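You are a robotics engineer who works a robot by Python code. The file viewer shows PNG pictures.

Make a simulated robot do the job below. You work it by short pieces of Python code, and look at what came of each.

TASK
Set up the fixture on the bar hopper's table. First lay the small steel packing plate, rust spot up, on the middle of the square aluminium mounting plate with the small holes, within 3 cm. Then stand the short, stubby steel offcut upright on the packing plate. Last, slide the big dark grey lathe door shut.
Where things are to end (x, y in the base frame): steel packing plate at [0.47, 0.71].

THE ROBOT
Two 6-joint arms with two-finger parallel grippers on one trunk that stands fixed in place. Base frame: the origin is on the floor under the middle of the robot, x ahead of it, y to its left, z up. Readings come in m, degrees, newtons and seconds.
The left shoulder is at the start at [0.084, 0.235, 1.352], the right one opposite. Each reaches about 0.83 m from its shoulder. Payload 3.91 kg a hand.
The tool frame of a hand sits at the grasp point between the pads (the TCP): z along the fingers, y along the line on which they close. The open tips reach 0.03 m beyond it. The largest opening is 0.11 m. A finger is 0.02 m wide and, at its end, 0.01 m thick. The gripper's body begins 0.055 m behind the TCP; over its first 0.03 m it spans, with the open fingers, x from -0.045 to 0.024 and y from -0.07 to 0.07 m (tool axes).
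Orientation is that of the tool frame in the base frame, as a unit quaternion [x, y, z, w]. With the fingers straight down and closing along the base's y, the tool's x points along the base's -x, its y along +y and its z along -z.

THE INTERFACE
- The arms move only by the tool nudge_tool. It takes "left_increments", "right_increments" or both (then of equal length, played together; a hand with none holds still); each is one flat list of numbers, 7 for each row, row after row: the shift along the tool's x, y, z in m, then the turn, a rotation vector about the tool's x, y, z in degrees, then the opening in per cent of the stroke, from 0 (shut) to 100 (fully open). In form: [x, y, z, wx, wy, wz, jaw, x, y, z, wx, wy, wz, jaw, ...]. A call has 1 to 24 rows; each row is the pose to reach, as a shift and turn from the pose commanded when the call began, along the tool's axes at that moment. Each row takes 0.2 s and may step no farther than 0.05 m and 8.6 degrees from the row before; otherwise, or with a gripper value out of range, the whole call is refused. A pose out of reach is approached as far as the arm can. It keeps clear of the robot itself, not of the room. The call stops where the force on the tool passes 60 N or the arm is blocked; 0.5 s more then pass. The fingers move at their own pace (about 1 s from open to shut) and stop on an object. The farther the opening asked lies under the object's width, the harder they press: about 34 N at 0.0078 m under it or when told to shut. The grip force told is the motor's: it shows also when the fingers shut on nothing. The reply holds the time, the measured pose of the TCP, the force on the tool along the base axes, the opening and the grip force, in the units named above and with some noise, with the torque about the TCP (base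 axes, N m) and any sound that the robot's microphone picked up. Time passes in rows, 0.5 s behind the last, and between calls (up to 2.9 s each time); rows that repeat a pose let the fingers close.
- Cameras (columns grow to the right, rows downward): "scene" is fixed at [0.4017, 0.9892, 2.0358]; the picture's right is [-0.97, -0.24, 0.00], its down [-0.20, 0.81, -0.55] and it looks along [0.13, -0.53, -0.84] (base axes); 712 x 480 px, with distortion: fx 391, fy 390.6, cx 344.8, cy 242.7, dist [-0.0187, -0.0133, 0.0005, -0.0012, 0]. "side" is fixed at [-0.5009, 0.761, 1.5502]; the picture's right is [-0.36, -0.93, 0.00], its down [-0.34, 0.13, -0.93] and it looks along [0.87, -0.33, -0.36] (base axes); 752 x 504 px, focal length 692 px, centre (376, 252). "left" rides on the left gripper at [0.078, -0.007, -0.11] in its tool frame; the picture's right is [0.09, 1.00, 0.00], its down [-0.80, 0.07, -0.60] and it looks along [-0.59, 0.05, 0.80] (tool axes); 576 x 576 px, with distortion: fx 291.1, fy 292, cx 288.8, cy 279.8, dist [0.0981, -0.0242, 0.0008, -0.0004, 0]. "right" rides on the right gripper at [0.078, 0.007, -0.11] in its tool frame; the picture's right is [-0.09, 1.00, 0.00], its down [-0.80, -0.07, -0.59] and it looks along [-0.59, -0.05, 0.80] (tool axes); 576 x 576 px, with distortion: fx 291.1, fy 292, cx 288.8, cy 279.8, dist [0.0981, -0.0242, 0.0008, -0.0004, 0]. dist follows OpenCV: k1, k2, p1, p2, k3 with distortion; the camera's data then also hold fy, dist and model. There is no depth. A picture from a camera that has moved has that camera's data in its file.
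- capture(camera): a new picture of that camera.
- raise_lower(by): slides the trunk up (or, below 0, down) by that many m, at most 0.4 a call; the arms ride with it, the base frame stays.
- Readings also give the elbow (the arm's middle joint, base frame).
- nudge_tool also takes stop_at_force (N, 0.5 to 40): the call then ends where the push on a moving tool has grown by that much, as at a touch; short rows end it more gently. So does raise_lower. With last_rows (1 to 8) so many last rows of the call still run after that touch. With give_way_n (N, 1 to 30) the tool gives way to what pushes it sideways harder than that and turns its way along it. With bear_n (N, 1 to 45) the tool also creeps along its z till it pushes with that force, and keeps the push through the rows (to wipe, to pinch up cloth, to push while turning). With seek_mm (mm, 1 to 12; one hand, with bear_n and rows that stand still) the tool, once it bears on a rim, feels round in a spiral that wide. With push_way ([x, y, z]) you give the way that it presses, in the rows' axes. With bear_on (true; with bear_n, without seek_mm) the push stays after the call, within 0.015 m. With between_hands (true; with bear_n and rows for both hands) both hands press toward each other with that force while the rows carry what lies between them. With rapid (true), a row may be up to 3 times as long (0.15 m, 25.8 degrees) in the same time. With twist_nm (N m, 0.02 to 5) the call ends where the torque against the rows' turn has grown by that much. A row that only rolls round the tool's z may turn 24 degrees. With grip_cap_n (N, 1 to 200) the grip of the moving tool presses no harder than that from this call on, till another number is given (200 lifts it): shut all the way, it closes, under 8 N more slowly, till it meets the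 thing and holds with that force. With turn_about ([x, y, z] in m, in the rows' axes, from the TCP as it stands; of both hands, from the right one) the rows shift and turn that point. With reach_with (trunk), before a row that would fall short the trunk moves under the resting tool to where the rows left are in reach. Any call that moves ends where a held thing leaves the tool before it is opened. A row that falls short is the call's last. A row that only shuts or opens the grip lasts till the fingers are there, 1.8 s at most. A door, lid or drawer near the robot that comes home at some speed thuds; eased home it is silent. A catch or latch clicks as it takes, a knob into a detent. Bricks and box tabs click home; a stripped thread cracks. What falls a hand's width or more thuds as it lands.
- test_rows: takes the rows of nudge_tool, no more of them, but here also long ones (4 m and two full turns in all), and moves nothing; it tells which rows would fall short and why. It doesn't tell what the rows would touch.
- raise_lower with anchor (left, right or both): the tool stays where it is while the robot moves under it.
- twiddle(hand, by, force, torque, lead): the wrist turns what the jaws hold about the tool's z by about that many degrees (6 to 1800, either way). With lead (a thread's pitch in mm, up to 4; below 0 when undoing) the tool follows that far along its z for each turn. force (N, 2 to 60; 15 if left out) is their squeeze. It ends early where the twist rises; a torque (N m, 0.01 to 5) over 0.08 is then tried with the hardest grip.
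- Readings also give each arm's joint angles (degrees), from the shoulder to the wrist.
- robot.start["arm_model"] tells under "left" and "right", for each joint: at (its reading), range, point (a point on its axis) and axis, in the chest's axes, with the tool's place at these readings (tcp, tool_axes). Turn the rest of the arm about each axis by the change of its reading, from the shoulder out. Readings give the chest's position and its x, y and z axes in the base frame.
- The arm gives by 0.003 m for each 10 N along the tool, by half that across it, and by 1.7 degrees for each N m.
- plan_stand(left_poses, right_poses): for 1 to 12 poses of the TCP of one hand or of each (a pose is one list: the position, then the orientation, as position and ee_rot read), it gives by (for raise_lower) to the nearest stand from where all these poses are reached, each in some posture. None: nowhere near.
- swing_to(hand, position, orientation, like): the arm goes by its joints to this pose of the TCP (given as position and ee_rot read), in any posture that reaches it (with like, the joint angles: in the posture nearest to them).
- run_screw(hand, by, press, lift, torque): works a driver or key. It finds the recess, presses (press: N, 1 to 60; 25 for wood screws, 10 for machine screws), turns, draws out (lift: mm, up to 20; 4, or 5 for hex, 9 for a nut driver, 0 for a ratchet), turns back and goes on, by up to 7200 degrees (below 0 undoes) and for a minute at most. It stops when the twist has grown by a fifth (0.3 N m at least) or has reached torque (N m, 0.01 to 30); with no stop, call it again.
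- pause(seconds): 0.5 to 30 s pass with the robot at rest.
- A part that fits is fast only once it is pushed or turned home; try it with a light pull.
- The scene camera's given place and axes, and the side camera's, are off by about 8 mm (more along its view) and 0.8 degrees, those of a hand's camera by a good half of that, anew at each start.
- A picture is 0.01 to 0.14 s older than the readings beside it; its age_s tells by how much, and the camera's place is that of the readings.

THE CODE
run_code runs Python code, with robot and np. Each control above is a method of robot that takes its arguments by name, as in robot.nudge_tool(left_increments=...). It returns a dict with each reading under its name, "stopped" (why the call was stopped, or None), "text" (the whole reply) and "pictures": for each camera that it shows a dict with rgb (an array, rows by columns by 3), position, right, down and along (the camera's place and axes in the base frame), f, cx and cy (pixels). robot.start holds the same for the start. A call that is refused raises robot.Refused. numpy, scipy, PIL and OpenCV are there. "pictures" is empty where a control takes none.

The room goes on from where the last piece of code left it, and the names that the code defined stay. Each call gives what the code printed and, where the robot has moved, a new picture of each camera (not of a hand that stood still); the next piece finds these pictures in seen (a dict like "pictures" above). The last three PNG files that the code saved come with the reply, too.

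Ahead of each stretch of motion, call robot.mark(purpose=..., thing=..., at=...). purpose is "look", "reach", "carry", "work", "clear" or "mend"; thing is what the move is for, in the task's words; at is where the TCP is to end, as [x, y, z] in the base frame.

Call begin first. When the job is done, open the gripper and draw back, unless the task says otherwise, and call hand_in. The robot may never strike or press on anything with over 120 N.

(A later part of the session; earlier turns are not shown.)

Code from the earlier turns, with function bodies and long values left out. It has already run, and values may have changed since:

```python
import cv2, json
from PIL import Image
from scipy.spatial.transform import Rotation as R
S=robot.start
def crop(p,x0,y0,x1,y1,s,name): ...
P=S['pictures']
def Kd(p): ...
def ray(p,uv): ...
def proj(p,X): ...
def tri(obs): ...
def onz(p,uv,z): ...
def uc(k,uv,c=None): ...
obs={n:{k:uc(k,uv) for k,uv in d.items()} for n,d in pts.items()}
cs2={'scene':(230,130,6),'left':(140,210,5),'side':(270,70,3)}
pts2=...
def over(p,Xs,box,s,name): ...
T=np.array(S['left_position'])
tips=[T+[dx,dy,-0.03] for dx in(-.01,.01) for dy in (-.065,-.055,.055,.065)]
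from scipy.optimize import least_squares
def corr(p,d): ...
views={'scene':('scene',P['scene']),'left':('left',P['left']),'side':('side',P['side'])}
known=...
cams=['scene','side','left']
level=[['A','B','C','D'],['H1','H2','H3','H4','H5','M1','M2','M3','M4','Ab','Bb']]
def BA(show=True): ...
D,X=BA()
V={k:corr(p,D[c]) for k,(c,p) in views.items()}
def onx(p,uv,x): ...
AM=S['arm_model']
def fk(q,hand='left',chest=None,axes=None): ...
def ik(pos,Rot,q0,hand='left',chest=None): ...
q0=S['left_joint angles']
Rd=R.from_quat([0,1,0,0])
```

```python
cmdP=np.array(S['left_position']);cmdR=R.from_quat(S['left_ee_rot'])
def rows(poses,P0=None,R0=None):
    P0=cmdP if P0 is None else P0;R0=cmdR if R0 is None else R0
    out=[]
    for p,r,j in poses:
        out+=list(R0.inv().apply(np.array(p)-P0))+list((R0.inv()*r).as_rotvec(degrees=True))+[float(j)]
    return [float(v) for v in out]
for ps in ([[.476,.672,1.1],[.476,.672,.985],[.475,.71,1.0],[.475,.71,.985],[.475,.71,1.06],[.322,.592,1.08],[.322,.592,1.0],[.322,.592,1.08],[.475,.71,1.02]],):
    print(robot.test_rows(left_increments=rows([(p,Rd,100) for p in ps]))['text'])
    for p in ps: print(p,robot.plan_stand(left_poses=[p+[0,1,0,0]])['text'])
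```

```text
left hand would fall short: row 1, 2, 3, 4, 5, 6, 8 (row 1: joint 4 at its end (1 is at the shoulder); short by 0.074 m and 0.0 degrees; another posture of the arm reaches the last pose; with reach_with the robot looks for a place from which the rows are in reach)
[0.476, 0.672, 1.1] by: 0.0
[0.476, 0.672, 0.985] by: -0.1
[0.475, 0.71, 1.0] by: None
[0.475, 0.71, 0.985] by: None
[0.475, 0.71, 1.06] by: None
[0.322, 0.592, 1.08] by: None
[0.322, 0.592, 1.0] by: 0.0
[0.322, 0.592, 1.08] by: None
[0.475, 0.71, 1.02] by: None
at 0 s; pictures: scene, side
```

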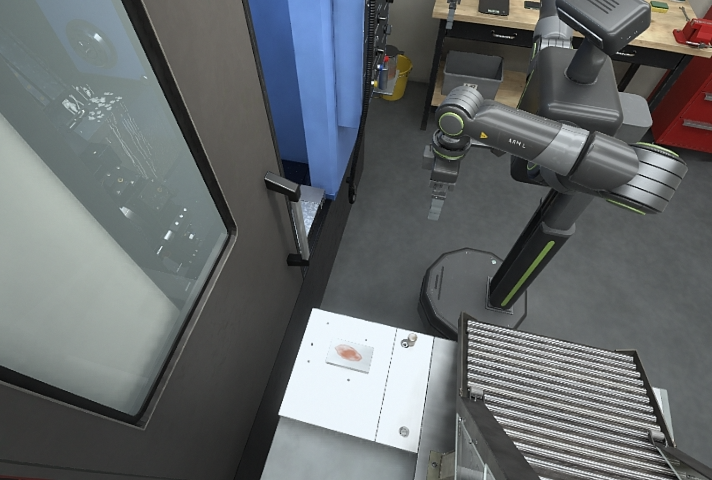

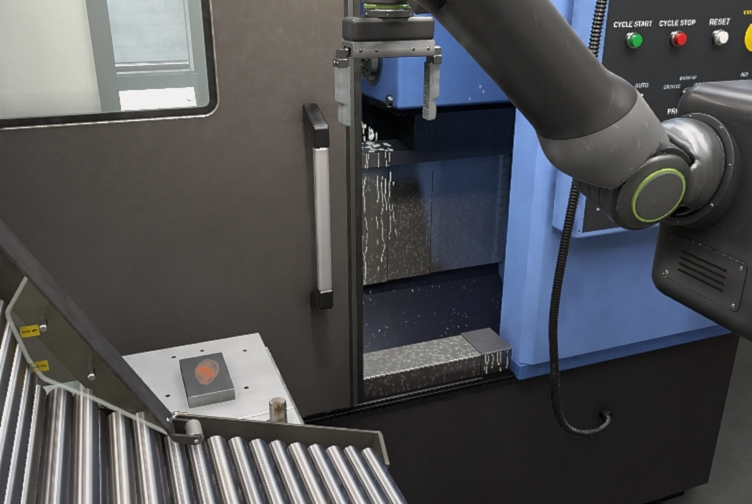

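```python
def ori(yaw=0,tilt=0):
    # fingers down, leaned so that they point toward the heading 'yaw'
    return R.from_euler('z',yaw,degrees=True)*R.from_euler('y',-tilt,degrees=True)*Rd
print(ori(0,15).as_matrix().round(2))
qd=[30,64,0,55,54,-100,-24]
def show(pos,yaw,tilt,q=qd,dz=0):
    ch=np.array(S['chest position'])+[0,0,dz]
    q,e=ik(np.array(pos),ori(yaw,tilt),q,chest=ch);print(pos,yaw,tilt,q.round(0),round(e,4),'elbow',fk(q,chest=ch)[2][3].round(3));return q
for t in (0,10,15):
    for pos in ([.476,.672,1.08],[.476,.672,.985],[.475,.71,1.0],[.475,.71,.985],[.475,.71,1.06]): show(pos,0,t)
print()
for yaw,t in ((0,0),(45,20),(60,25),(90,20),(60,35)):
    for pos in ([.322,.592,1.07],[.322,.592,1.0],[.475,.71,1.02],[.475,.71,1.1]): show(pos,yaw,t)
print()
for t in (90,70,60):
  for z in (1.2,1.1):
    q=qd
    for y in (.413,.3,.15,0.05,-.02): q=show([.675,y,z],0,t,q)
```

```text
[[-0.97  0.    0.26]
 [ 0.    1.    0.  ]
 [-0.26  0.   -0.97]]
[0.476, 0.672, 1.08] 0 0 [  30.   63.    0.   53.   53. -100.  -25.] 0.0 elbow [0.222 0.535 1.234]
[0.476, 0.672, 0.985] 0 0 [ 29.  55.   0.  43.  48. -88. -31.] 0.0 elbow [0.234 0.512 1.198]
[0.475, 0.71, 1.0] 0 0 [ 39.  57.   0.  25.  44. -84. -41.] 0.0 elbow [0.269 0.51  1.232]
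[0.475, 0.71, 0.985] 0 0 [ 41.  56.   0.  19.  43. -81. -44.] 0.0 elbow [0.279 0.504 1.234]
[0.475, 0.71, 1.06] 0 0 [ 37.  61.   0.  36.  47. -94. -36.] 0.0 elbow [0.25  0.526 1.245]
[0.476, 0.672, 1.08] 0 10 [ 21.  67.   0.  62.  65. -88. -21.] 0.0 elbow [0.18  0.552 1.237]
[0.476, 0.672, 0.985] 0 10 [ 20.  59.   0.  52.  59. -79. -27.] 0.0 elbow [0.191 0.528 1.192]
[0.475, 0.71, 1.0] 0 10 [ 27.  60.   0.  40.  58. -79. -36.] 0.0 elbow [0.216 0.529 1.213]
[0.475, 0.71, 0.985] 0 10 [ 28.  59.   0.  37.  57. -77. -38.] 0.0 elbow [0.221 0.524 1.209]
[0.475, 0.71, 1.06] 0 10 [ 26.  65.   0.  47.  62. -86. -32.] 0.0 elbow [0.204 0.544 1.237]
[0.476, 0.672, 1.08] 0 15 [ 16.  69.   0.  65.  70. -82. -20.] 0.0 elbow [0.16  0.559 1.242]
[0.476, 0.672, 0.985] 0 15 [ 16.  60.   0.  56.  64. -74. -26.] 0.0 elbow [0.172 0.534 1.192]
[0.475, 0.71, 1.0] 0 15 [ 22.  61.   0.  44.  64. -75. -35.] 0.0 elbow [0.195 0.536 1.21 ]
[0.475, 0.71, 0.985] 0 15 [ 23.  60.   0.  42.  64. -73. -37.] 0.0 elbow [0.199 0.531 1.204]
[0.475, 0.71, 1.06] 0 15 [ 21.  67.   0.  52.  68. -80. -30.] 0.0 elbow [0.183 0.551 1.237]

[0.322, 0.592, 1.07] 0 0 [-34. 103.   0.  99.  99. -55.   1.] 0.0 elbow [0.081 0.578 1.422]
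[0.322, 0.592, 1.0] 0 0 [-18.  77.   0.  95.  76. -74.   1.] 0.0 elbow [0.045 0.575 1.275]
[0.475, 0.71, 1.02] 0 0 [ 38.  58.   0.  30.  45. -88. -39.] 0.0 elbow [0.26  0.516 1.234]
[0.475, 0.71, 1.1] 0 0 [ 38.  64.   0.  40.  49. -99. -35.] 0.0 elbow [0.246 0.533 1.26 ]
[0.322, 0.592, 1.07] 45 20 [-43. 107.   0. 110.  64. -39.  82.] 0.0226 elbow [0.094 0.573 1.442]
[0.322, 0.592, 1.0] 45 20 [-31.  81.   0. 108.  54. -54.  67.] 0.0 elbow [0.019 0.578 1.311]
[0.475, 0.71, 1.02] 45 20 [ 15.  63.   0.  61.  51. -73.  25.] 0.0 elbow [0.165 0.542 1.205]
[0.475, 0.71, 1.1] 45 20 [ 16.  70.   0.  68.  57. -80.  28.] 0.0 elbow [0.159 0.561 1.248]
[0.322, 0.592, 1.07] 60 25 [-43. 107.   0. 115.  53. -47. 106.] 0.0113 elbow [0.095 0.573 1.442]
[0.322, 0.592, 1.0] 60 25 [-27.  76.   0. 111.  43. -66.  85.] 0.0 elbow [0.015 0.572 1.277]
[0.475, 0.71, 1.02] 60 25 [ 14.  61.   0.  66.  41. -73.  45.] 0.0 elbow [0.163 0.538 1.194]
[0.475, 0.71, 1.1] 60 25 [ 15.  69.   0.  72.  48. -81.  47.] 0.0 elbow [0.158 0.558 1.239]
[0.322, 0.592, 1.07] 90 20 [-24.  91.   0. 111.  64. -75. 113.] 0.0 elbow [0.06  0.585 1.36 ]
[0.322, 0.592, 1.0] 90 20 [-16.  70.   0. 106.  48. -84. 104.] 0.0 elbow [0.039 0.564 1.237]
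[0.475, 0.71, 1.02] 90 20 [ 25.  57.   0.  56.  33. -86.  68.] 0.0 elbow [0.212 0.52  1.193]
[0.475, 0.71, 1.1] 90 20 [ 27.  63.   0.  62.  37. -95.  69.] 0.0 elbow [0.209 0.539 1.229]
[0.322, 0.592, 1.07] 60 35 [-46. 107.   0. 120.  34. -52. 122.] 0.0034 elbow [0.094 0.573 1.441]
[0.322, 0.592, 1.0] 60 35 [-28.  70.   0. 115.  26. -69.  90.] 0.0 elbow [-0.     0.561  1.25 ]
[0.475, 0.71, 1.02] 60 35 [  9.  60.   0.  73.  32. -68.  53.] 0.0 elbow [0.141 0.537 1.185]
[0.475, 0.71, 1.1] 60 35 [  9.  69.   0.  80.  40. -75.  55.] 0.0 elbow [0.136 0.561 1.235]

[0.675, 0.413, 1.2] 0 90 [ 20.  37.   0.  95.  19. -25.  19.] 0.0 elbow [0.213 0.441 1.1  ]
[0.675, 0.3, 1.2] 0 90 [ 22.  19.   0. 103.   3. -35.  16.] 0.0 elbow [0.236 0.341 1.055]
[0.675, 0.15, 1.2] 0 90 [ 25.  -9.   0. 102. -16. -36.   6.] 0.0 elbow [0.24  0.172 1.045]
[0.675, 0.05, 1.2] 0 90 [ 27. -23.   0.  95. -31. -31.   8.] 0.0076 elbow [0.232 0.088 1.07 ]
[0.675, -0.02, 1.2] 0 90 [ 33. -23.   0.  83. -37. -27.  16.] 0.0507 elbow [0.259 0.083 1.087]
[0.675, 0.413, 1.1] 0 90 [ 16.  30.   0.  83.  26. -10.   4.] 0.0 elbow [0.196 0.406 1.068]
[0.675, 0.3, 1.1] 0 90 [ 16.  14.   0.  91.   0. -18.  14.] 0.0 elbow [0.203 0.317 1.033]
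[0.675, 0.15, 1.1] 0 90 [ 18.  -9.   0.  91. -22. -19.  13.] 0.0 elbow [0.204 0.175 1.029]
[0.675, 0.05, 1.1] 0 90 [ 20. -22.   0.  83. -52. -15.  30.] 0.0 elbow [0.202 0.096 1.053]
[0.675, -0.02, 1.1] 0 90 [ 27. -23.   0.  70. -81. -13.  61.] 0.0376 elbow [0.232 0.088 1.07 ]
[0.675, 0.413, 1.2] 0 70 [ 26.  41.   0.  97.  30. -52.  14.] 0.0 elbow [0.242 0.456 1.13 ]
[0.675, 0.3, 1.2] 0 70 [ 29.  22.   0. 105.  12. -64.  13.] 0.0 elbow [0.276 0.355 1.084]
[0.675, 0.15, 1.2] 0 70 [ 33.  -6.   0. 105. -12. -67.   6.] 0.0 elbow [0.284 0.18  1.068]
[0.675, 0.05, 1.2] 0 70 [ 35. -23.   0.  97. -29. -61.   6.] 0.0 elbow [0.266 0.084 1.092]
[0.675, -0.02, 1.2] 0 70 [ 42. -23.   0.  86. -29. -59.  11.] 0.0405 elbow [0.291 0.076 1.115]
[0.675, 0.413, 1.1] 0 70 [ 20.  34.   0.  89.  28. -39.   7.] 0.0 elbow [0.216 0.424 1.089]
[0.675, 0.3, 1.1] 0 70 [ 21.  17.   0.  97.   9. -48.  10.] 0.0 elbow [0.232 0.33  1.049]
[0.675, 0.15, 1.1] 0 70 [ 24.  -8.   0.  96. -14. -49.   6.] 0.0 elbow [0.235 0.177 1.041]
[0.675, 0.05, 1.1] 0 70 [ 26. -23.   0.  89. -31. -44.   9.] 0.0 elbow [0.226 0.091 1.066]
[0.675, -0.02, 1.1] 0 70 [ 32. -23.   0.  77. -33. -41.  16.] 0.0399 elbow [0.256 0.084 1.085]
[0.675, 0.413, 1.2] 0 60 [ 31.  42.   0.  96.  34. -65.  12.] 0.0 elbow [0.264 0.455 1.146]
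[0.675, 0.3, 1.2] 0 60 [ 34.  24.   0. 104.  16. -77.  13.] 0.0 elbow [0.3   0.357 1.103]
[0.675, 0.15, 1.2] 0 60 [ 38.  -4.   0. 103. -10. -80.   7.] 0.0 elbow [0.311 0.188 1.087]
[0.675, 0.05, 1.2] 0 60 [ 40. -20.   0.  96. -26. -75.   7.] 0.0 elbow [0.293 0.093 1.107]
[0.675, -0.02, 1.2] 0 60 [ 46. -23.   0.  85. -29. -72.  13.] 0.0271 elbow [0.308 0.072 1.132]
[0.675, 0.413, 1.1] 0 60 [ 23.  35.   0.  89.  30. -52.   6.] 0.0 elbow [0.236 0.428 1.102]
[0.675, 0.3, 1.1] 0 60 [ 25.  18.   0.  97.  12. -62.   9.] 0.0 elbow [0.254 0.335 1.062]
[0.675, 0.15, 1.1] 0 60 [ 28.  -7.   0.  96. -12. -64.   6.] 0.0 elbow [0.259 0.182 1.053]
[0.675, 0.05, 1.1] 0 60 [ 30. -21.   0.  89. -28. -59.   9.] 0.0 elbow [0.25  0.096 1.075]
[0.675, -0.02, 1.1] 0 60 [ 37. -23.   0.  78. -30. -56.  15.] 0.0314 elbow [0.273 0.081 1.098]
at 0 s; pictures: none, as the robot has not moved
```

```python
pre=np.array([.457,.672,1.07]);Rp=ori(0.6,10)
q1=show(pre,0.6,10)
for s in np.linspace(0,1,11):
    q=np.array(q0)*(1-s)+q1*s;p,M,ps=fk(q);print(round(s,1),p.round(3),M[:,2].round(2),ps[3].round(3),ps[5].round(3))
for p in ([.472,.672,.986],[.471,.71,.986],[.456,.71,1.07]): print(robot.plan_stand(left_poses=[p+list(Rp.as_quat())])['text'])
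```

```text
[0.457 0.672 1.07 ] 0.6 10 [ 15.  69.   0.  65.  69. -86. -19.] 0.0 elbow [0.157 0.559 1.24 ]
0.0 [0.347 0.418 1.406] [ 0.  0. -1.] [0.066 0.494 1.588] [0.347 0.418 1.596]
0.1 [0.372 0.451 1.399] [ 0.09 -0.01 -1.  ] [0.074 0.518 1.559] [0.356 0.454 1.588]
0.2 [0.395 0.485 1.387] [ 0.16 -0.02 -0.99] [0.082 0.539 1.527] [0.365 0.49  1.575]
0.3 [0.415 0.52  1.37 ] [ 0.22 -0.03 -0.98] [0.091 0.556 1.494] [0.373 0.526 1.555]
0.4 [0.432 0.554 1.346] [ 0.26 -0.03 -0.96] [0.1   0.569 1.459] [0.382 0.56  1.529]
0.5 [0.445 0.587 1.315] [ 0.29 -0.02 -0.96] [0.109 0.577 1.423] [0.39  0.591 1.497]
0.6 [0.455 0.616 1.277] [ 0.3  -0.01 -0.95] [0.119 0.582 1.386] [0.398 0.618 1.459]
0.7 [0.461 0.64  1.233] [ 0.29 -0.01 -0.96] [0.129 0.583 1.348] [0.405 0.641 1.415]
0.8 [0.464 0.658 1.183] [ 0.27  0.   -0.96] [0.138 0.579 1.311] [0.412 0.658 1.366]
0.9 [0.462 0.669 1.128] [ 0.23  0.   -0.97] [0.148 0.571 1.275] [0.419 0.669 1.313]
1.0 [0.457 0.672 1.07 ] [ 0.17  0.   -0.98] [0.157 0.559 1.24 ] [0.424 0.672 1.257]
by: -0.1
by: -0.1
by: -0.1
at 0 s; pictures: scene, side
```

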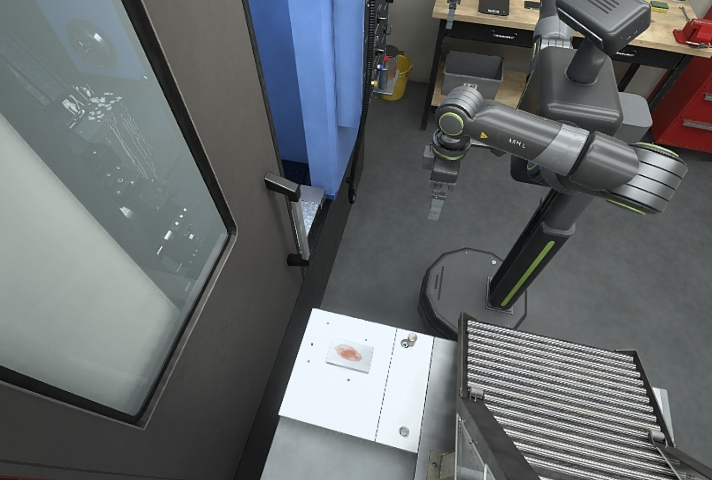

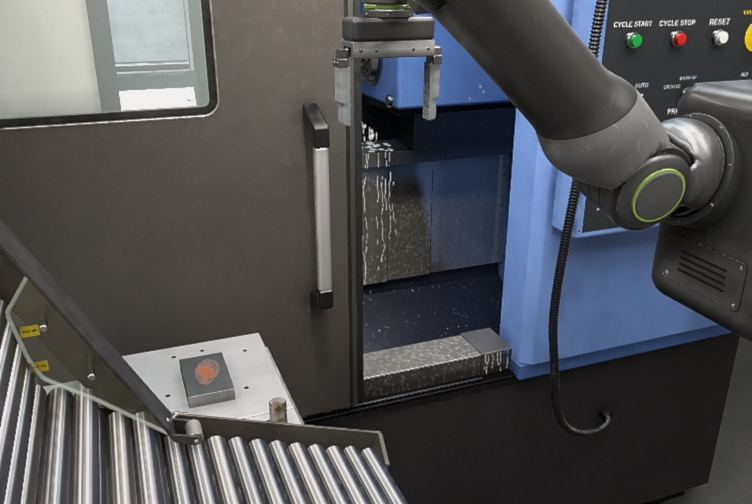

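```python
robot.mark(purpose="reach",thing="steel packing plate",at=[.472,.672,.986])
r=robot.swing_to(hand='left',position=list(map(float,pre)),orientation=list(map(float,Rp.as_quat())),like=list(map(float,q1)))
print(r['text']);cmdP=pre.copy();cmdR=Rp
```

```text
clock: 2.7
left_position: [0.4566, 0.6721, 1.0698]
left_ee_rot: [-0.005, 0.996, 0.002, 0.086]
left_ft_force: [-0.3, -0.5, 0.0]
left_moment: [0.03, -0.02, 0.05]
left_grip_width: 0.1102
left_grasp_force: 0.1
left_joint angles: [14.4, 69.5, 0.0, 66.0, 69.2, -85.2, -18.2]
left_elbow: [0.1537, 0.5602, 1.2426]
right_position: [0.3971, -0.5627, 1.2828]
right_ee_rot: [0.0, 1.0, 0.0, -0.001]
right_ft_force: [-0.2, -0.2, -0.2]
right_moment: [-0.02, -0.01, 0.03]
right_grip_width: 0.1099
right_grasp_force: 0.1
right_joint angles: [-3.9, 113.9, 0.0, 93.4, 113.7, -84.8, 2.2]
right_elbow: [0.1022, -0.5548, 1.4894]
trunk travel left (down, up): [-0.847, 0.093]
chest position: [0.0036, 0.0002, 1.3524]
chest axes: [[1.0, 0.0, -0.0027], [0.0, 1.0, -0.0003], [0.0027, 0.0003, 1.0]]
at 3 s; pictures: scene, left, side
```

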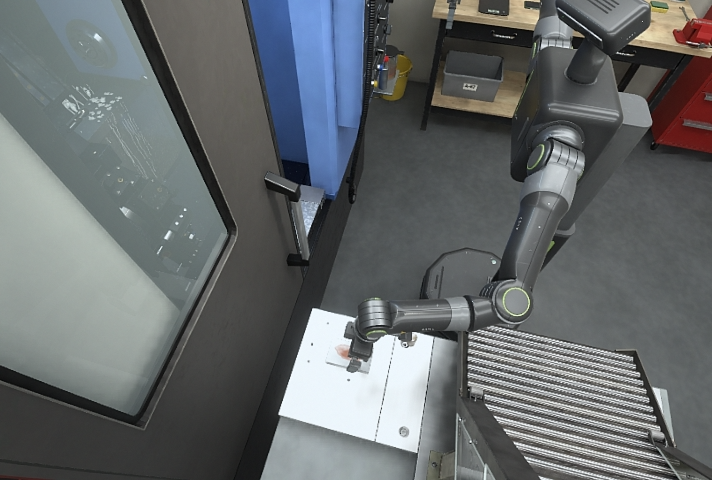

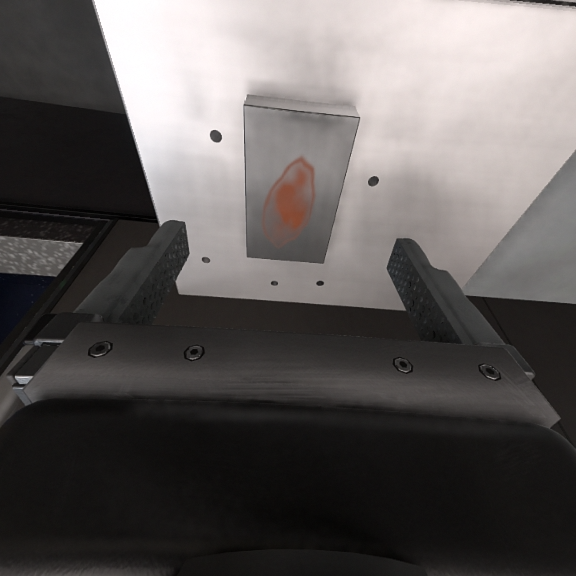

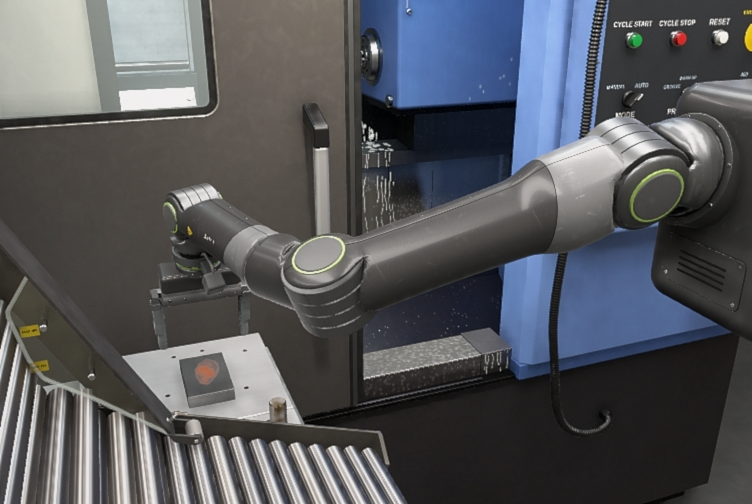

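```python
P1=dict(seen)
over(corr(P1['left'],D['left']),[X[n] for n in X if n[0] in 'ABCDHM'],(165,80,415,320),4,'a.png')
T1=np.array(r['left_position']);R1=R.from_quat(r['left_ee_rot'])
tips=[T1+R1.apply([dx,dy,0.03]) for dx in(-.01,.01) for dy in (-.065,-.055,.055,.065)]
over(corr(P1['side'],D['side']),tips,(130,270,290,430),6,'b.png')
over(corr(P1['scene'],D['scene']),tips,(310,300,430,400),8,'c.png')
```

```text
at 3 s; pictures: a.png, b.png, c.png
```

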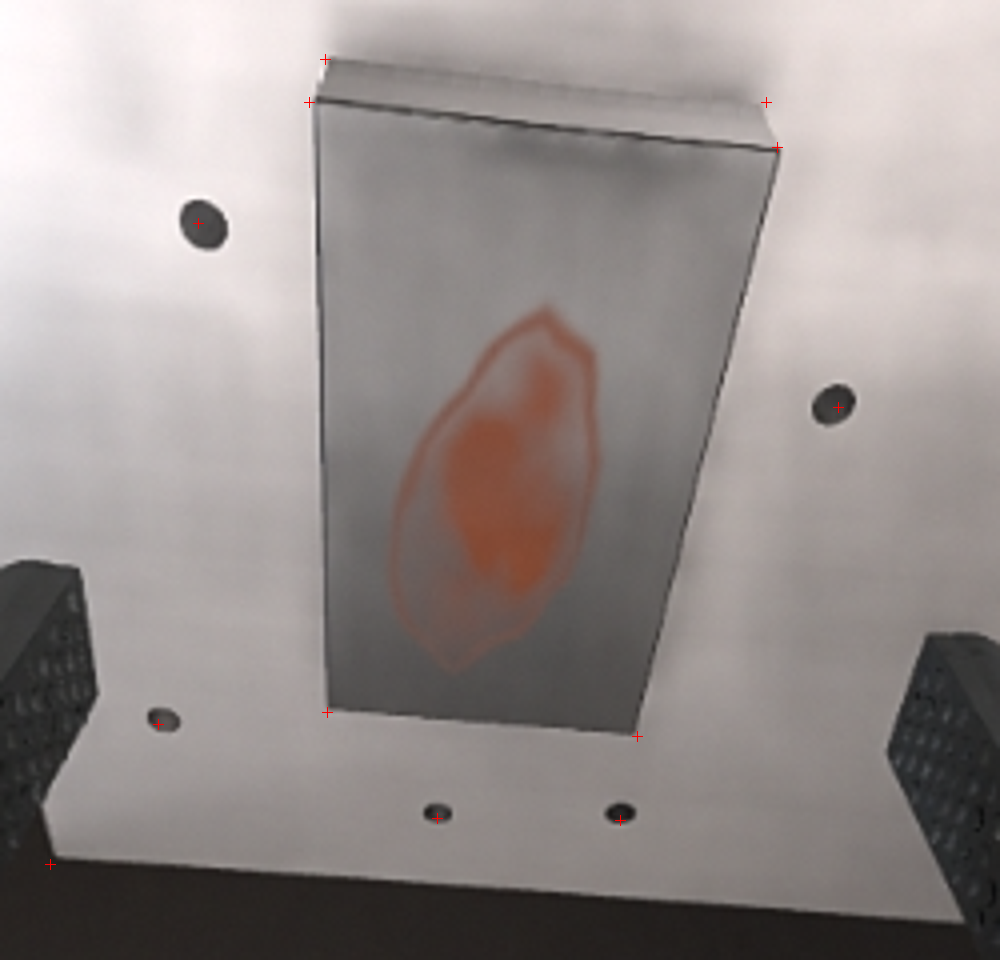

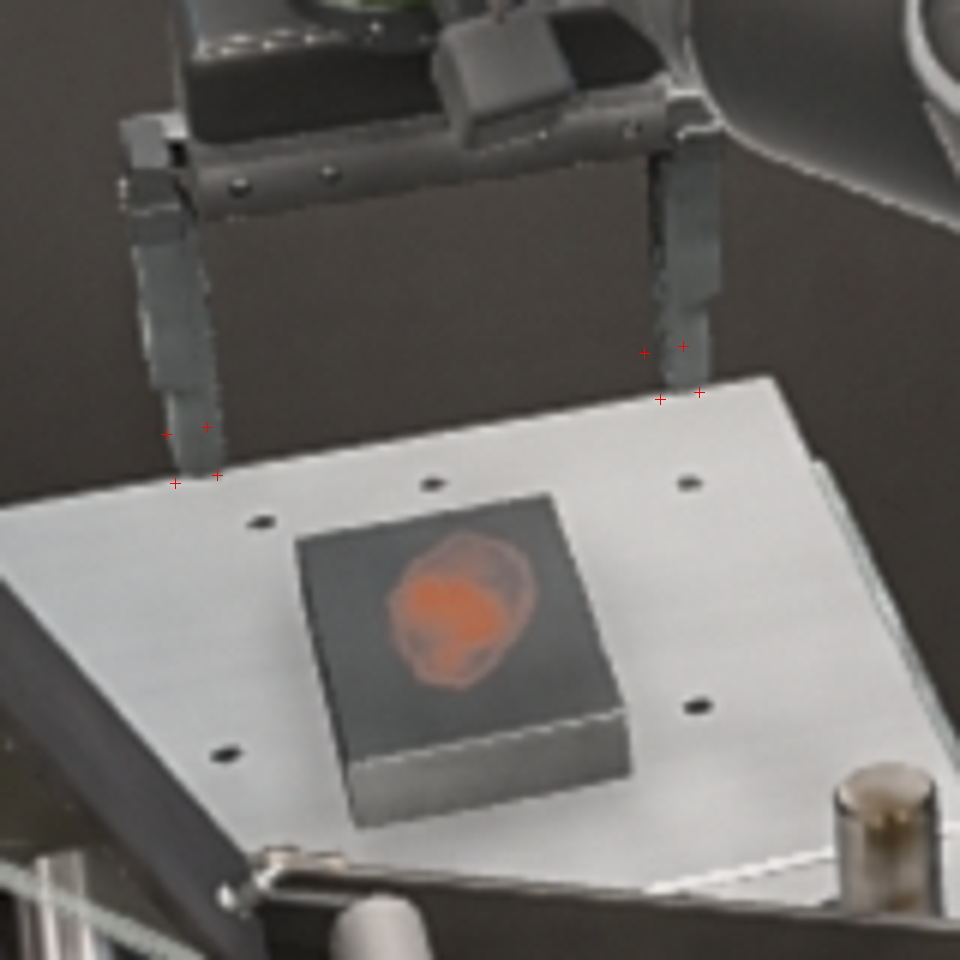

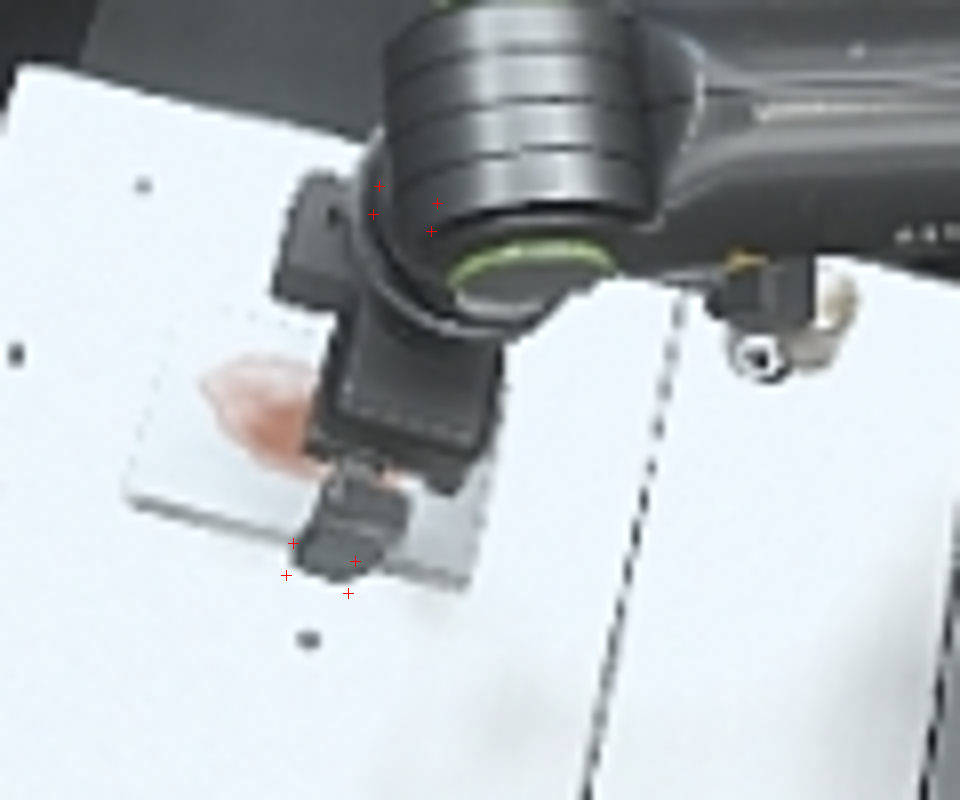

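```python
views['l1']=('left',P1['left'])
for n,uv in dict(A=(315,99),B=(779,150),C=(636,734),D=(329,708),Ab=(329,58),Bb=(760,106),H1=(204,224),H2=(833,404),H3=(163,720),H4=(437,813),H5=(620,813),M1=(56,857)).items(): obs[n]['l1']=uc(0,uv,(165,80,4))
D,X=BA()
V={k:corr(p,D[c]) for k,(c,p) in views.items()}
pc=np.mean([X[n] for n in 'ABCD'],0);e=X['C']+X['D']-X['A']-X['B'];print(pc,np.degrees(np.arctan2(e[1],e[0])))
from scipy.spatial.transform import Slerp
from scipy.interpolate import PchipInterpolator
def path(way,step=0.03,rstep=7,j0=None,ease=True):
    """way: list of (pos,Rot,jaw); smooth curve from the commanded pose"""
    W=[(cmdP,cmdR,cmdJ if j0 is None else j0)]+[(np.array(p,float),q,j) for p,q,j in way]
    d=[max(np.linalg.norm(b[0]-a[0])/step,np.degrees((a[1].inv()*b[1]).magnitude())/rstep,1e-3) for a,b in zip(W,W[1:])]
    s=np.r_[0,np.cumsum(d)]
    fp=PchipInterpolator(s,np.array([w[0] for w in W]));fr=Slerp(s,R.concatenate([w[1] for w in W]))
    n=int(np.ceil(s[-1]+(1.25 if ease else 0)))
    w=np.ones(n)
    if ease and n>=3: w[0]=.55;w[-1]=.4;w[-2]=.8
    ss=np.minimum(np.cumsum(w)/w.sum()*s[-1],s[-1])
    return [(fp(t),fr(t),float(np.interp(t,s,[w[2] for w in W]))) for t in ss]
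cmdJ=100
def brief(r):
    print('\n'.join(l for l in r['text'].split('\n') if not l.startswith(('right_','chest axes'))))
def go(poses,**kw):
    global cmdP,cmdR,cmdJ,r
    r=robot.nudge_tool(left_increments=rows(poses),**kw)
    cmdP,cmdR,cmdJ=np.array(poses[-1][0]),poses[-1][1],poses[-1][2]
    if r['stopped']: cmdP,cmdR=np.array(r['left_position']),R.from_quat(r['left_ee_rot'])
    brief(r);return r
print(robot.test_rows(left_increments=rows([(p,Rp,100) for p in ([.472,.672,.985],[.472,.69,1.01],[.470,.71,.985],[.46,.71,1.04])]+[(p,Rd,100) for p in ([.34,.6,1.06],[.322,.592,1.04],[.322,.592,1.0],[.33,.595,1.05],[.474,.71,1.05],[.474,.71,1.015])]))['text'])
```

```text
cost 17.715339016480346 191
scene [-0.   1.5 12.8] [-0.39 -0.53 -0.06]
side [ 2.1 -0.1 -4.7] [-0.26  0.18 -0.09]
left [-2.2 -1.  -1.3] [ 0.12 -0.41 -0.06]
A [0.4185 0.6373 0.968 ]
B [0.4182 0.7059 0.968 ]
C [0.5363 0.7067 0.9682]
D [0.5363 0.6376 0.9682]
Ab [0.4186 0.6372 0.9483]
Bb [0.4183 0.7059 0.9485]
H1 [0.4451 0.6152 0.9482]
H2 [0.4659 0.7333 0.9481]
H3 [0.5631 0.5942 0.9483]
H4 [0.5892 0.6636 0.9481]
H5 [0.5838 0.7123 0.9481]
M1 [0.619  0.5592 0.9482]
M2 [0.6187 0.8617 0.9482]
M3 [0.3657 0.5583 0.9481]
M4 [0.3658 0.8605 0.9481]
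O [0.3219 0.5917 0.9935]
hb+ [0.6718 0.4258 0.9878]
hb- [0.6747 0.3995 0.9848]
ht+ [0.6717 0.4248 1.2672]
htw+ [0.7481 0.4235 1.3338]
htw- [0.7466 0.401  1.3351]
dc [0.7543 0.3357 0.649 ]
sill [ 0.7826 -0.094   0.7009]
sill2 [ 0.7858 -0.012   0.6972]
blue [ 0.7405 -0.0971  0.6318]
[0.47732383 0.67186216 0.96810258] 0.24893034973599934
every row is in reach
at 3 s; pictures: scene, side
```

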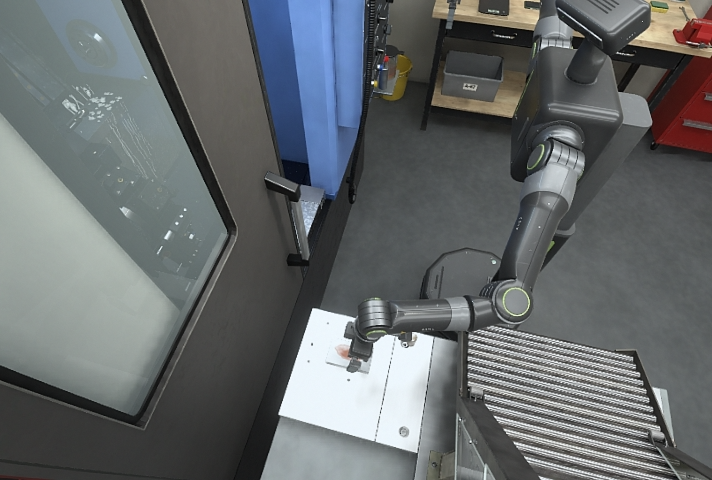

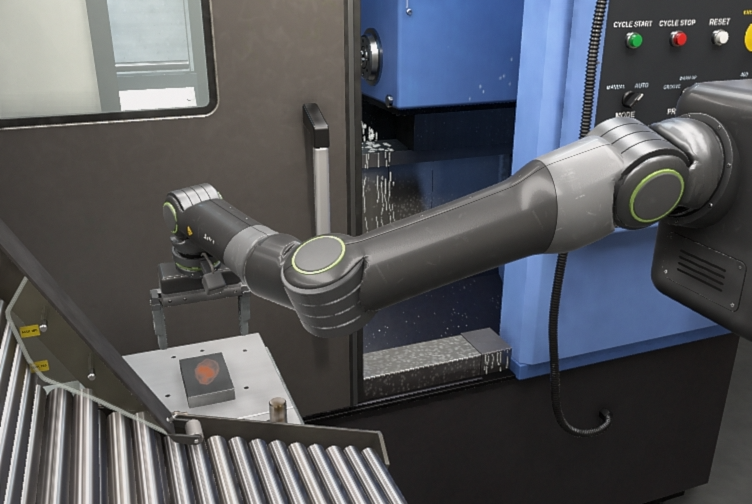

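```python
g=np.array([.4732,.6719,.9835]);Rg=ori(0.3,10)
robot.mark(purpose="reach",thing="steel packing plate",at=list(map(float,g)))
go(path([(g,Rg,84)],step=.025)+[(g,Rg,0)])
```

```text
clock: 6.0
left_position: [0.4744, 0.6726, 0.9821]
left_ee_rot: [-0.004, 0.996, 0.002, 0.086]
left_ft_force: [0.4, 1.1, -1.4]
left_moment: [-0.33, 0.23, -0.14]
left_grip_width: 0.07
left_grasp_force: 33.4
left_joint angles: [18.7, 59.0, 0.0, 53.8, 59.6, -79.0, -26.1]
left_elbow: [0.1841, 0.5294, 1.1927]
left joints allow a turn about the tool's z of: [140.0, -190.0]
trunk travel left (down, up): [-0.847, 0.093]
chest position: [0.0052, 0.0012, 1.3524]
at 6 s; pictures: scene, left, side
```

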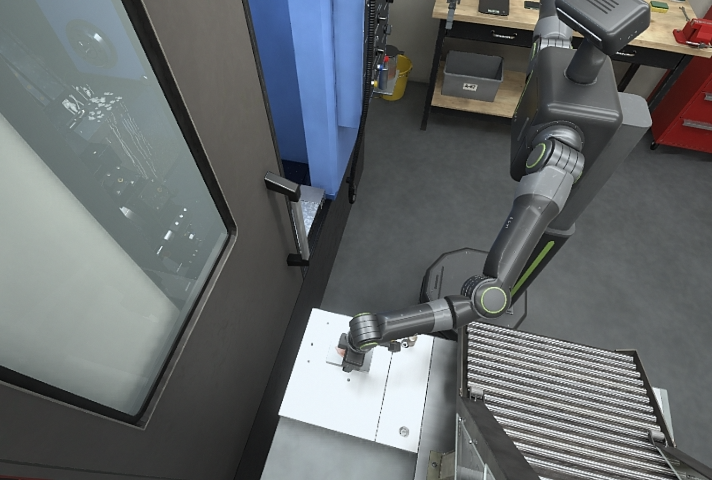

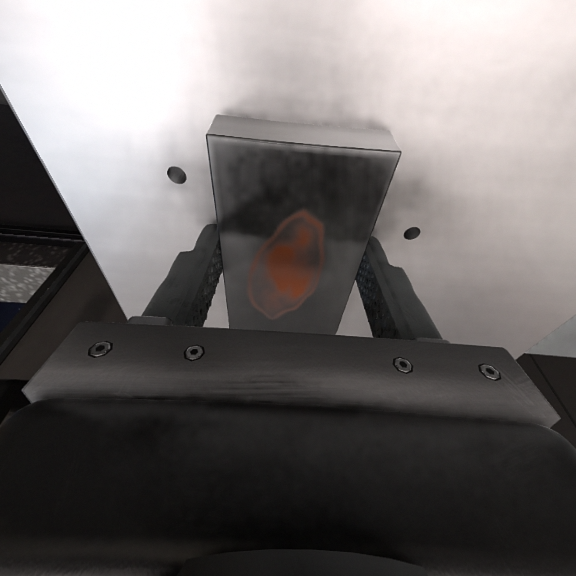

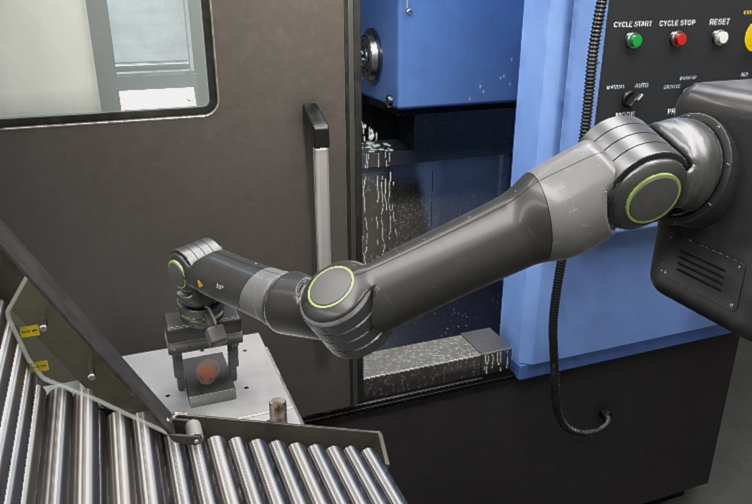

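```python
P2=dict(seen)
pl=g+[-.004,.0381,0]
robot.mark(purpose="carry",thing="steel packing plate",at=list(map(float,pl)))
d=pl-g
seq=[(0,.004),(0,.012),(.1,.022),(.35,.029),(.65,.029),(.9,.022),(1,.014),(1,.008),(1,.005),(1,.002),(1,0)]
go([(g+d*a+[0,0,h],Rg,0) for a,h in seq])
```

```text
clock: 9.2
left_position: [0.4708, 0.7102, 0.9849]
left_ee_rot: [-0.003, 0.996, 0.0, 0.085]
left_ft_force: [-0.2, -0.2, -12.1]
left_moment: [-0.04, 0.05, -0.01]
left_grip_width: 0.07
left_grasp_force: 33.9
left_joint angles: [24.1, 59.8, 0.0, 41.6, 59.4, -77.8, -35.1]
left_elbow: [0.2062, 0.5307, 1.2052]
left joints allow a turn about the tool's z of: [130.0, -200.0]
trunk travel left (down, up): [-0.847, 0.093]
chest position: [0.0054, 0.0032, 1.3525]
at 9 s; pictures: scene, left, side
```

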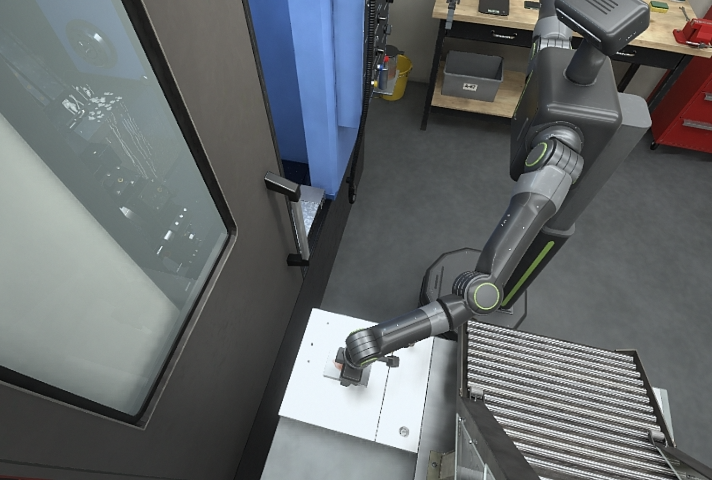

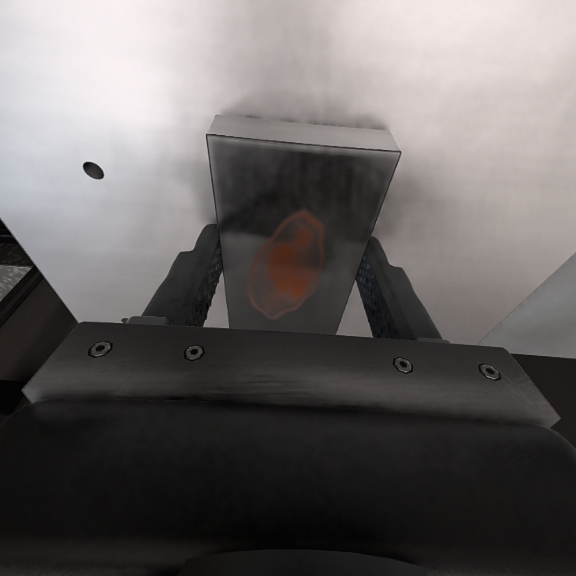

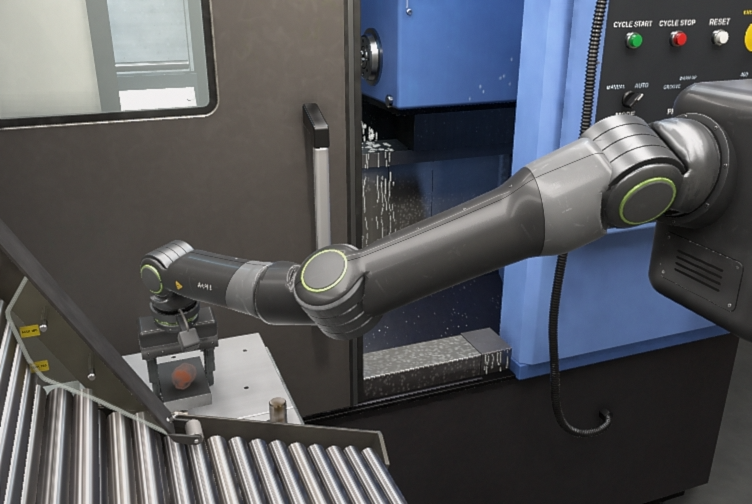

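```python
robot.mark(purpose="carry",thing="steel packing plate",at=list(map(float,pl-[0,0,.004])))
go([(pl-[0,0,h],Rg,0) for h in (.0015,.003,.004,.005,.006)],stop_at_force=8)
```

```text
clock: 10.9
left_position: [0.47, 0.7094, 0.9816]
left_ee_rot: [-0.004, 0.996, 0.0, 0.086]
left_ft_force: [0.7, 0.8, -10.5]
left_moment: [0.08, -0.03, 0.0]
left_grip_width: 0.07
left_grasp_force: 34.3
left_joint angles: [23.9, 59.7, 0.0, 41.6, 59.4, -77.4, -35.1]
left_elbow: [0.2022, 0.5301, 1.2044]
left joints allow a turn about the tool's z of: [130.0, -200.0]
trunk travel left (down, up): [-0.848, 0.092]
chest position: [0.0052, 0.0029, 1.3525]
stopped in row 5 (left hand): the force on the tool changed by as much as was asked; the commanded pose now lies on the row's line, as far along as the tool got
at 11 s; pictures: scene, side
```

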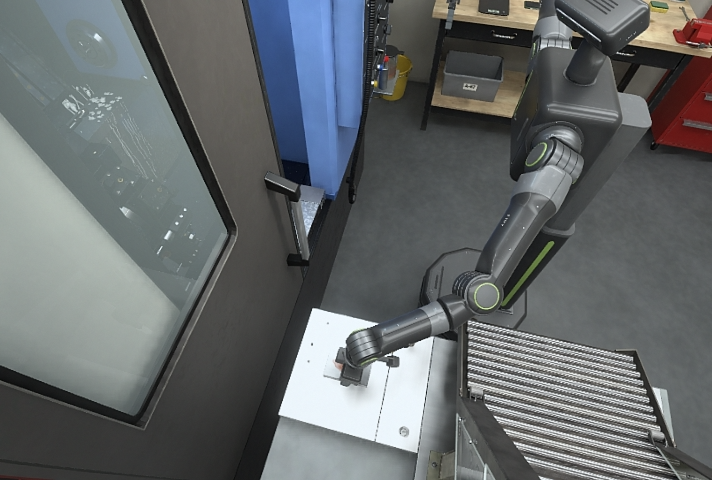

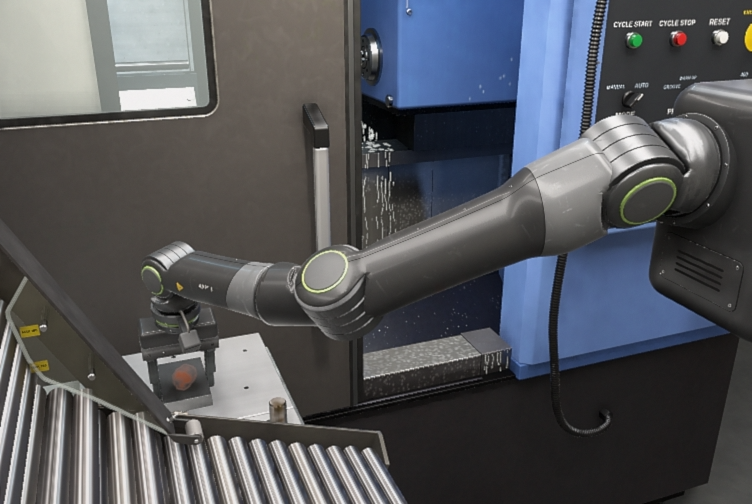

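```python
cmdP=np.array([pl[0],pl[1],.9816]);cmdR=Rg
po=np.array([.324,.592,1.043])
p0=cmdP.copy()
seq=[(p0,Rg,88)]+path([(p0+[-.008,-.002,.045],Rg,88),([.40,.655,1.062],ori(0,5),75),([.34,.602,1.056],Rd,62),(po,Rd,60)],step=.03,j0=88)
q=r['left_joint angles']
for p,o,j in seq:
    q,e=ik(p,o,q);print(np.round(p,3),round(j),q.round(0),round(e,4))
t=robot.test_rows(left_increments=rows(seq))['text'];print(t)
if t.startswith('every row'):
    robot.mark(purpose="clear",thing="steel packing plate",at=list(map(float,p0)))
    go(seq[:1])
    robot.mark(purpose="reach",thing="steel offcut",at=[.322,.592,.992])
    go(seq[1:])
```

```text
[0.469 0.71  0.982] 88 [ 26.  59.   0.  38.  58. -77. -37.] 0.0
[0.468 0.71  0.999] 88 [ 25.  61.   0.  42.  60. -79. -35.] 0.0
[0.462 0.708 1.024] 88 [ 22.  64.   0.  48.  63. -82. -32.] 0.0
[0.451 0.701 1.04 ] 85 [ 18.  66.   0.  54.  65. -84. -28.] 0.0
[0.431 0.683 1.054] 81 [ 12.  70.   0.  65.  70. -85. -21.] 0.0
[0.408 0.662 1.061] 77 [  4.  74.   0.  74.  75. -84. -15.] 0.0
[0.388 0.644 1.062] 72 [ -2.  78.   0.  81.  79. -82. -10.] 0.0
[0.367 0.625 1.06 ] 68 [ -9.  81.   0.  87.  82. -79.  -5.] 0.0
[0.347 0.607 1.057] 64 [-15.  85.   0.  93.  85. -75.  -1.] 0.0
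[0.331 0.596 1.051] 61 [-20.  88.   0.  97.  86. -71.   2.] 0.0
[0.324 0.592 1.043] 60 [-23.  88.   0.  98.  86. -69.   3.] 0.0
every row is in reach
clock: 12.4
left_position: [0.4695, 0.7088, 0.9809]
left_ee_rot: [-0.004, 0.996, 0.0, 0.086]
left_ft_force: [0.4, 0.2, 1.1]
left_mean force: [0.06, 0.24, -1.34]
left_moment: [-0.1, 0.01, 0.0]
left_grip_width: 0.0968
left_grasp_force: 0.7
left_joint angles: [24.6, 59.4, 0.0, 40.1, 59.1, -77.2, -36.1]
left_elbow: [0.2086, 0.527, 1.2059]
left joints allow a turn about the tool's z of: [130.0, -200.0]
trunk travel left (down, up): [-0.848, 0.092]
chest position: [0.0029, -0.0002, 1.3534]
clock: 14.8
left_position: [0.3253, 0.5882, 1.0428]
left_ee_rot: [-0.001, 1.0, -0.002, -0.001]
left_ft_force: [-0.6, 0.5, 0.1]
left_moment: [-0.02, -0.02, 0.02]
left_grip_width: 0.0671
left_grasp_force: 0.1
left_joint angles: [-23.1, 88.5, 0.0, 98.6, 86.3, -68.0, 3.3]
left_elbow: [0.0535, 0.5849, 1.343]
left joints allow a turn about the tool's z of: [170.0, -170.0]
trunk travel left (down, up): [-0.848, 0.092]
chest position: [0.0037, 0.0003, 1.3521]
at 15 s; pictures: scene, left, side
```

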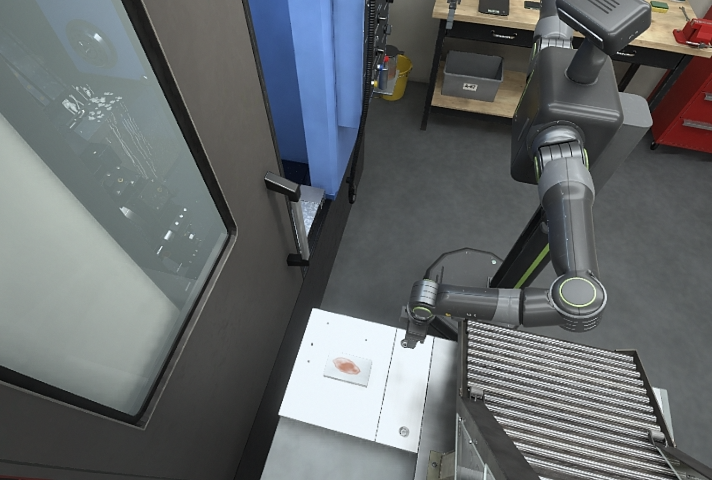

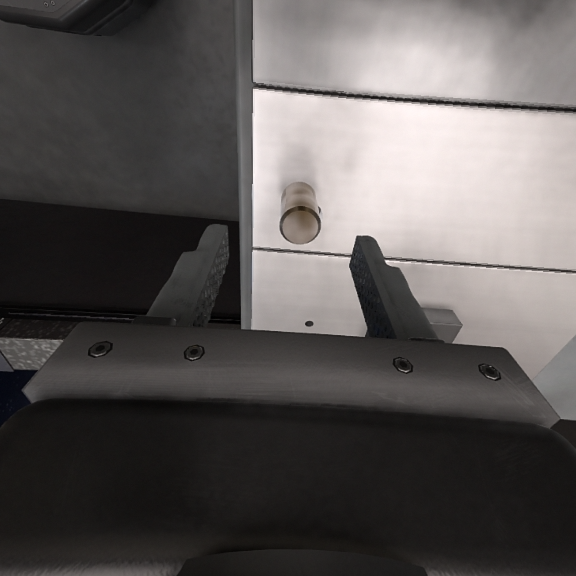

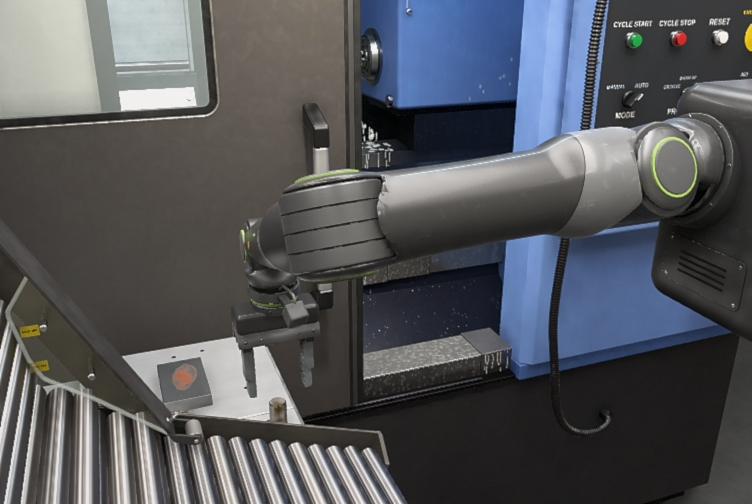

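```python
P3=dict(seen);L3=corr(P3['left'],D['left'])
O=X['O'];th=np.linspace(0,2*np.pi,12,endpoint=False)
ring=lambda c,rad:[np.array(c)+[rad*np.cos(a),rad*np.sin(a),0] for a in th]
over(L3,ring(O,.0125)+ring([O[0],O[1],.948],.0125)+[O],(255,165,345,255),10,'a.png')
sh=np.array([-.0045,.0368,0])
over(corr(P3['side'],D['side']),[X[n]+sh for n in 'ABCD'],(130,320,300,440),6,'b.png')
over(corr(P3['scene'],D['scene']),[X[n]+sh for n in 'ABCD'],(300,330,400,410),8,'c.png')
print(onz(L3,(300,224.5),O[2]))
```

```text
[0.32076623 0.59215214 0.99353479]
at 15 s; pictures: a.png, b.png, c.png
```

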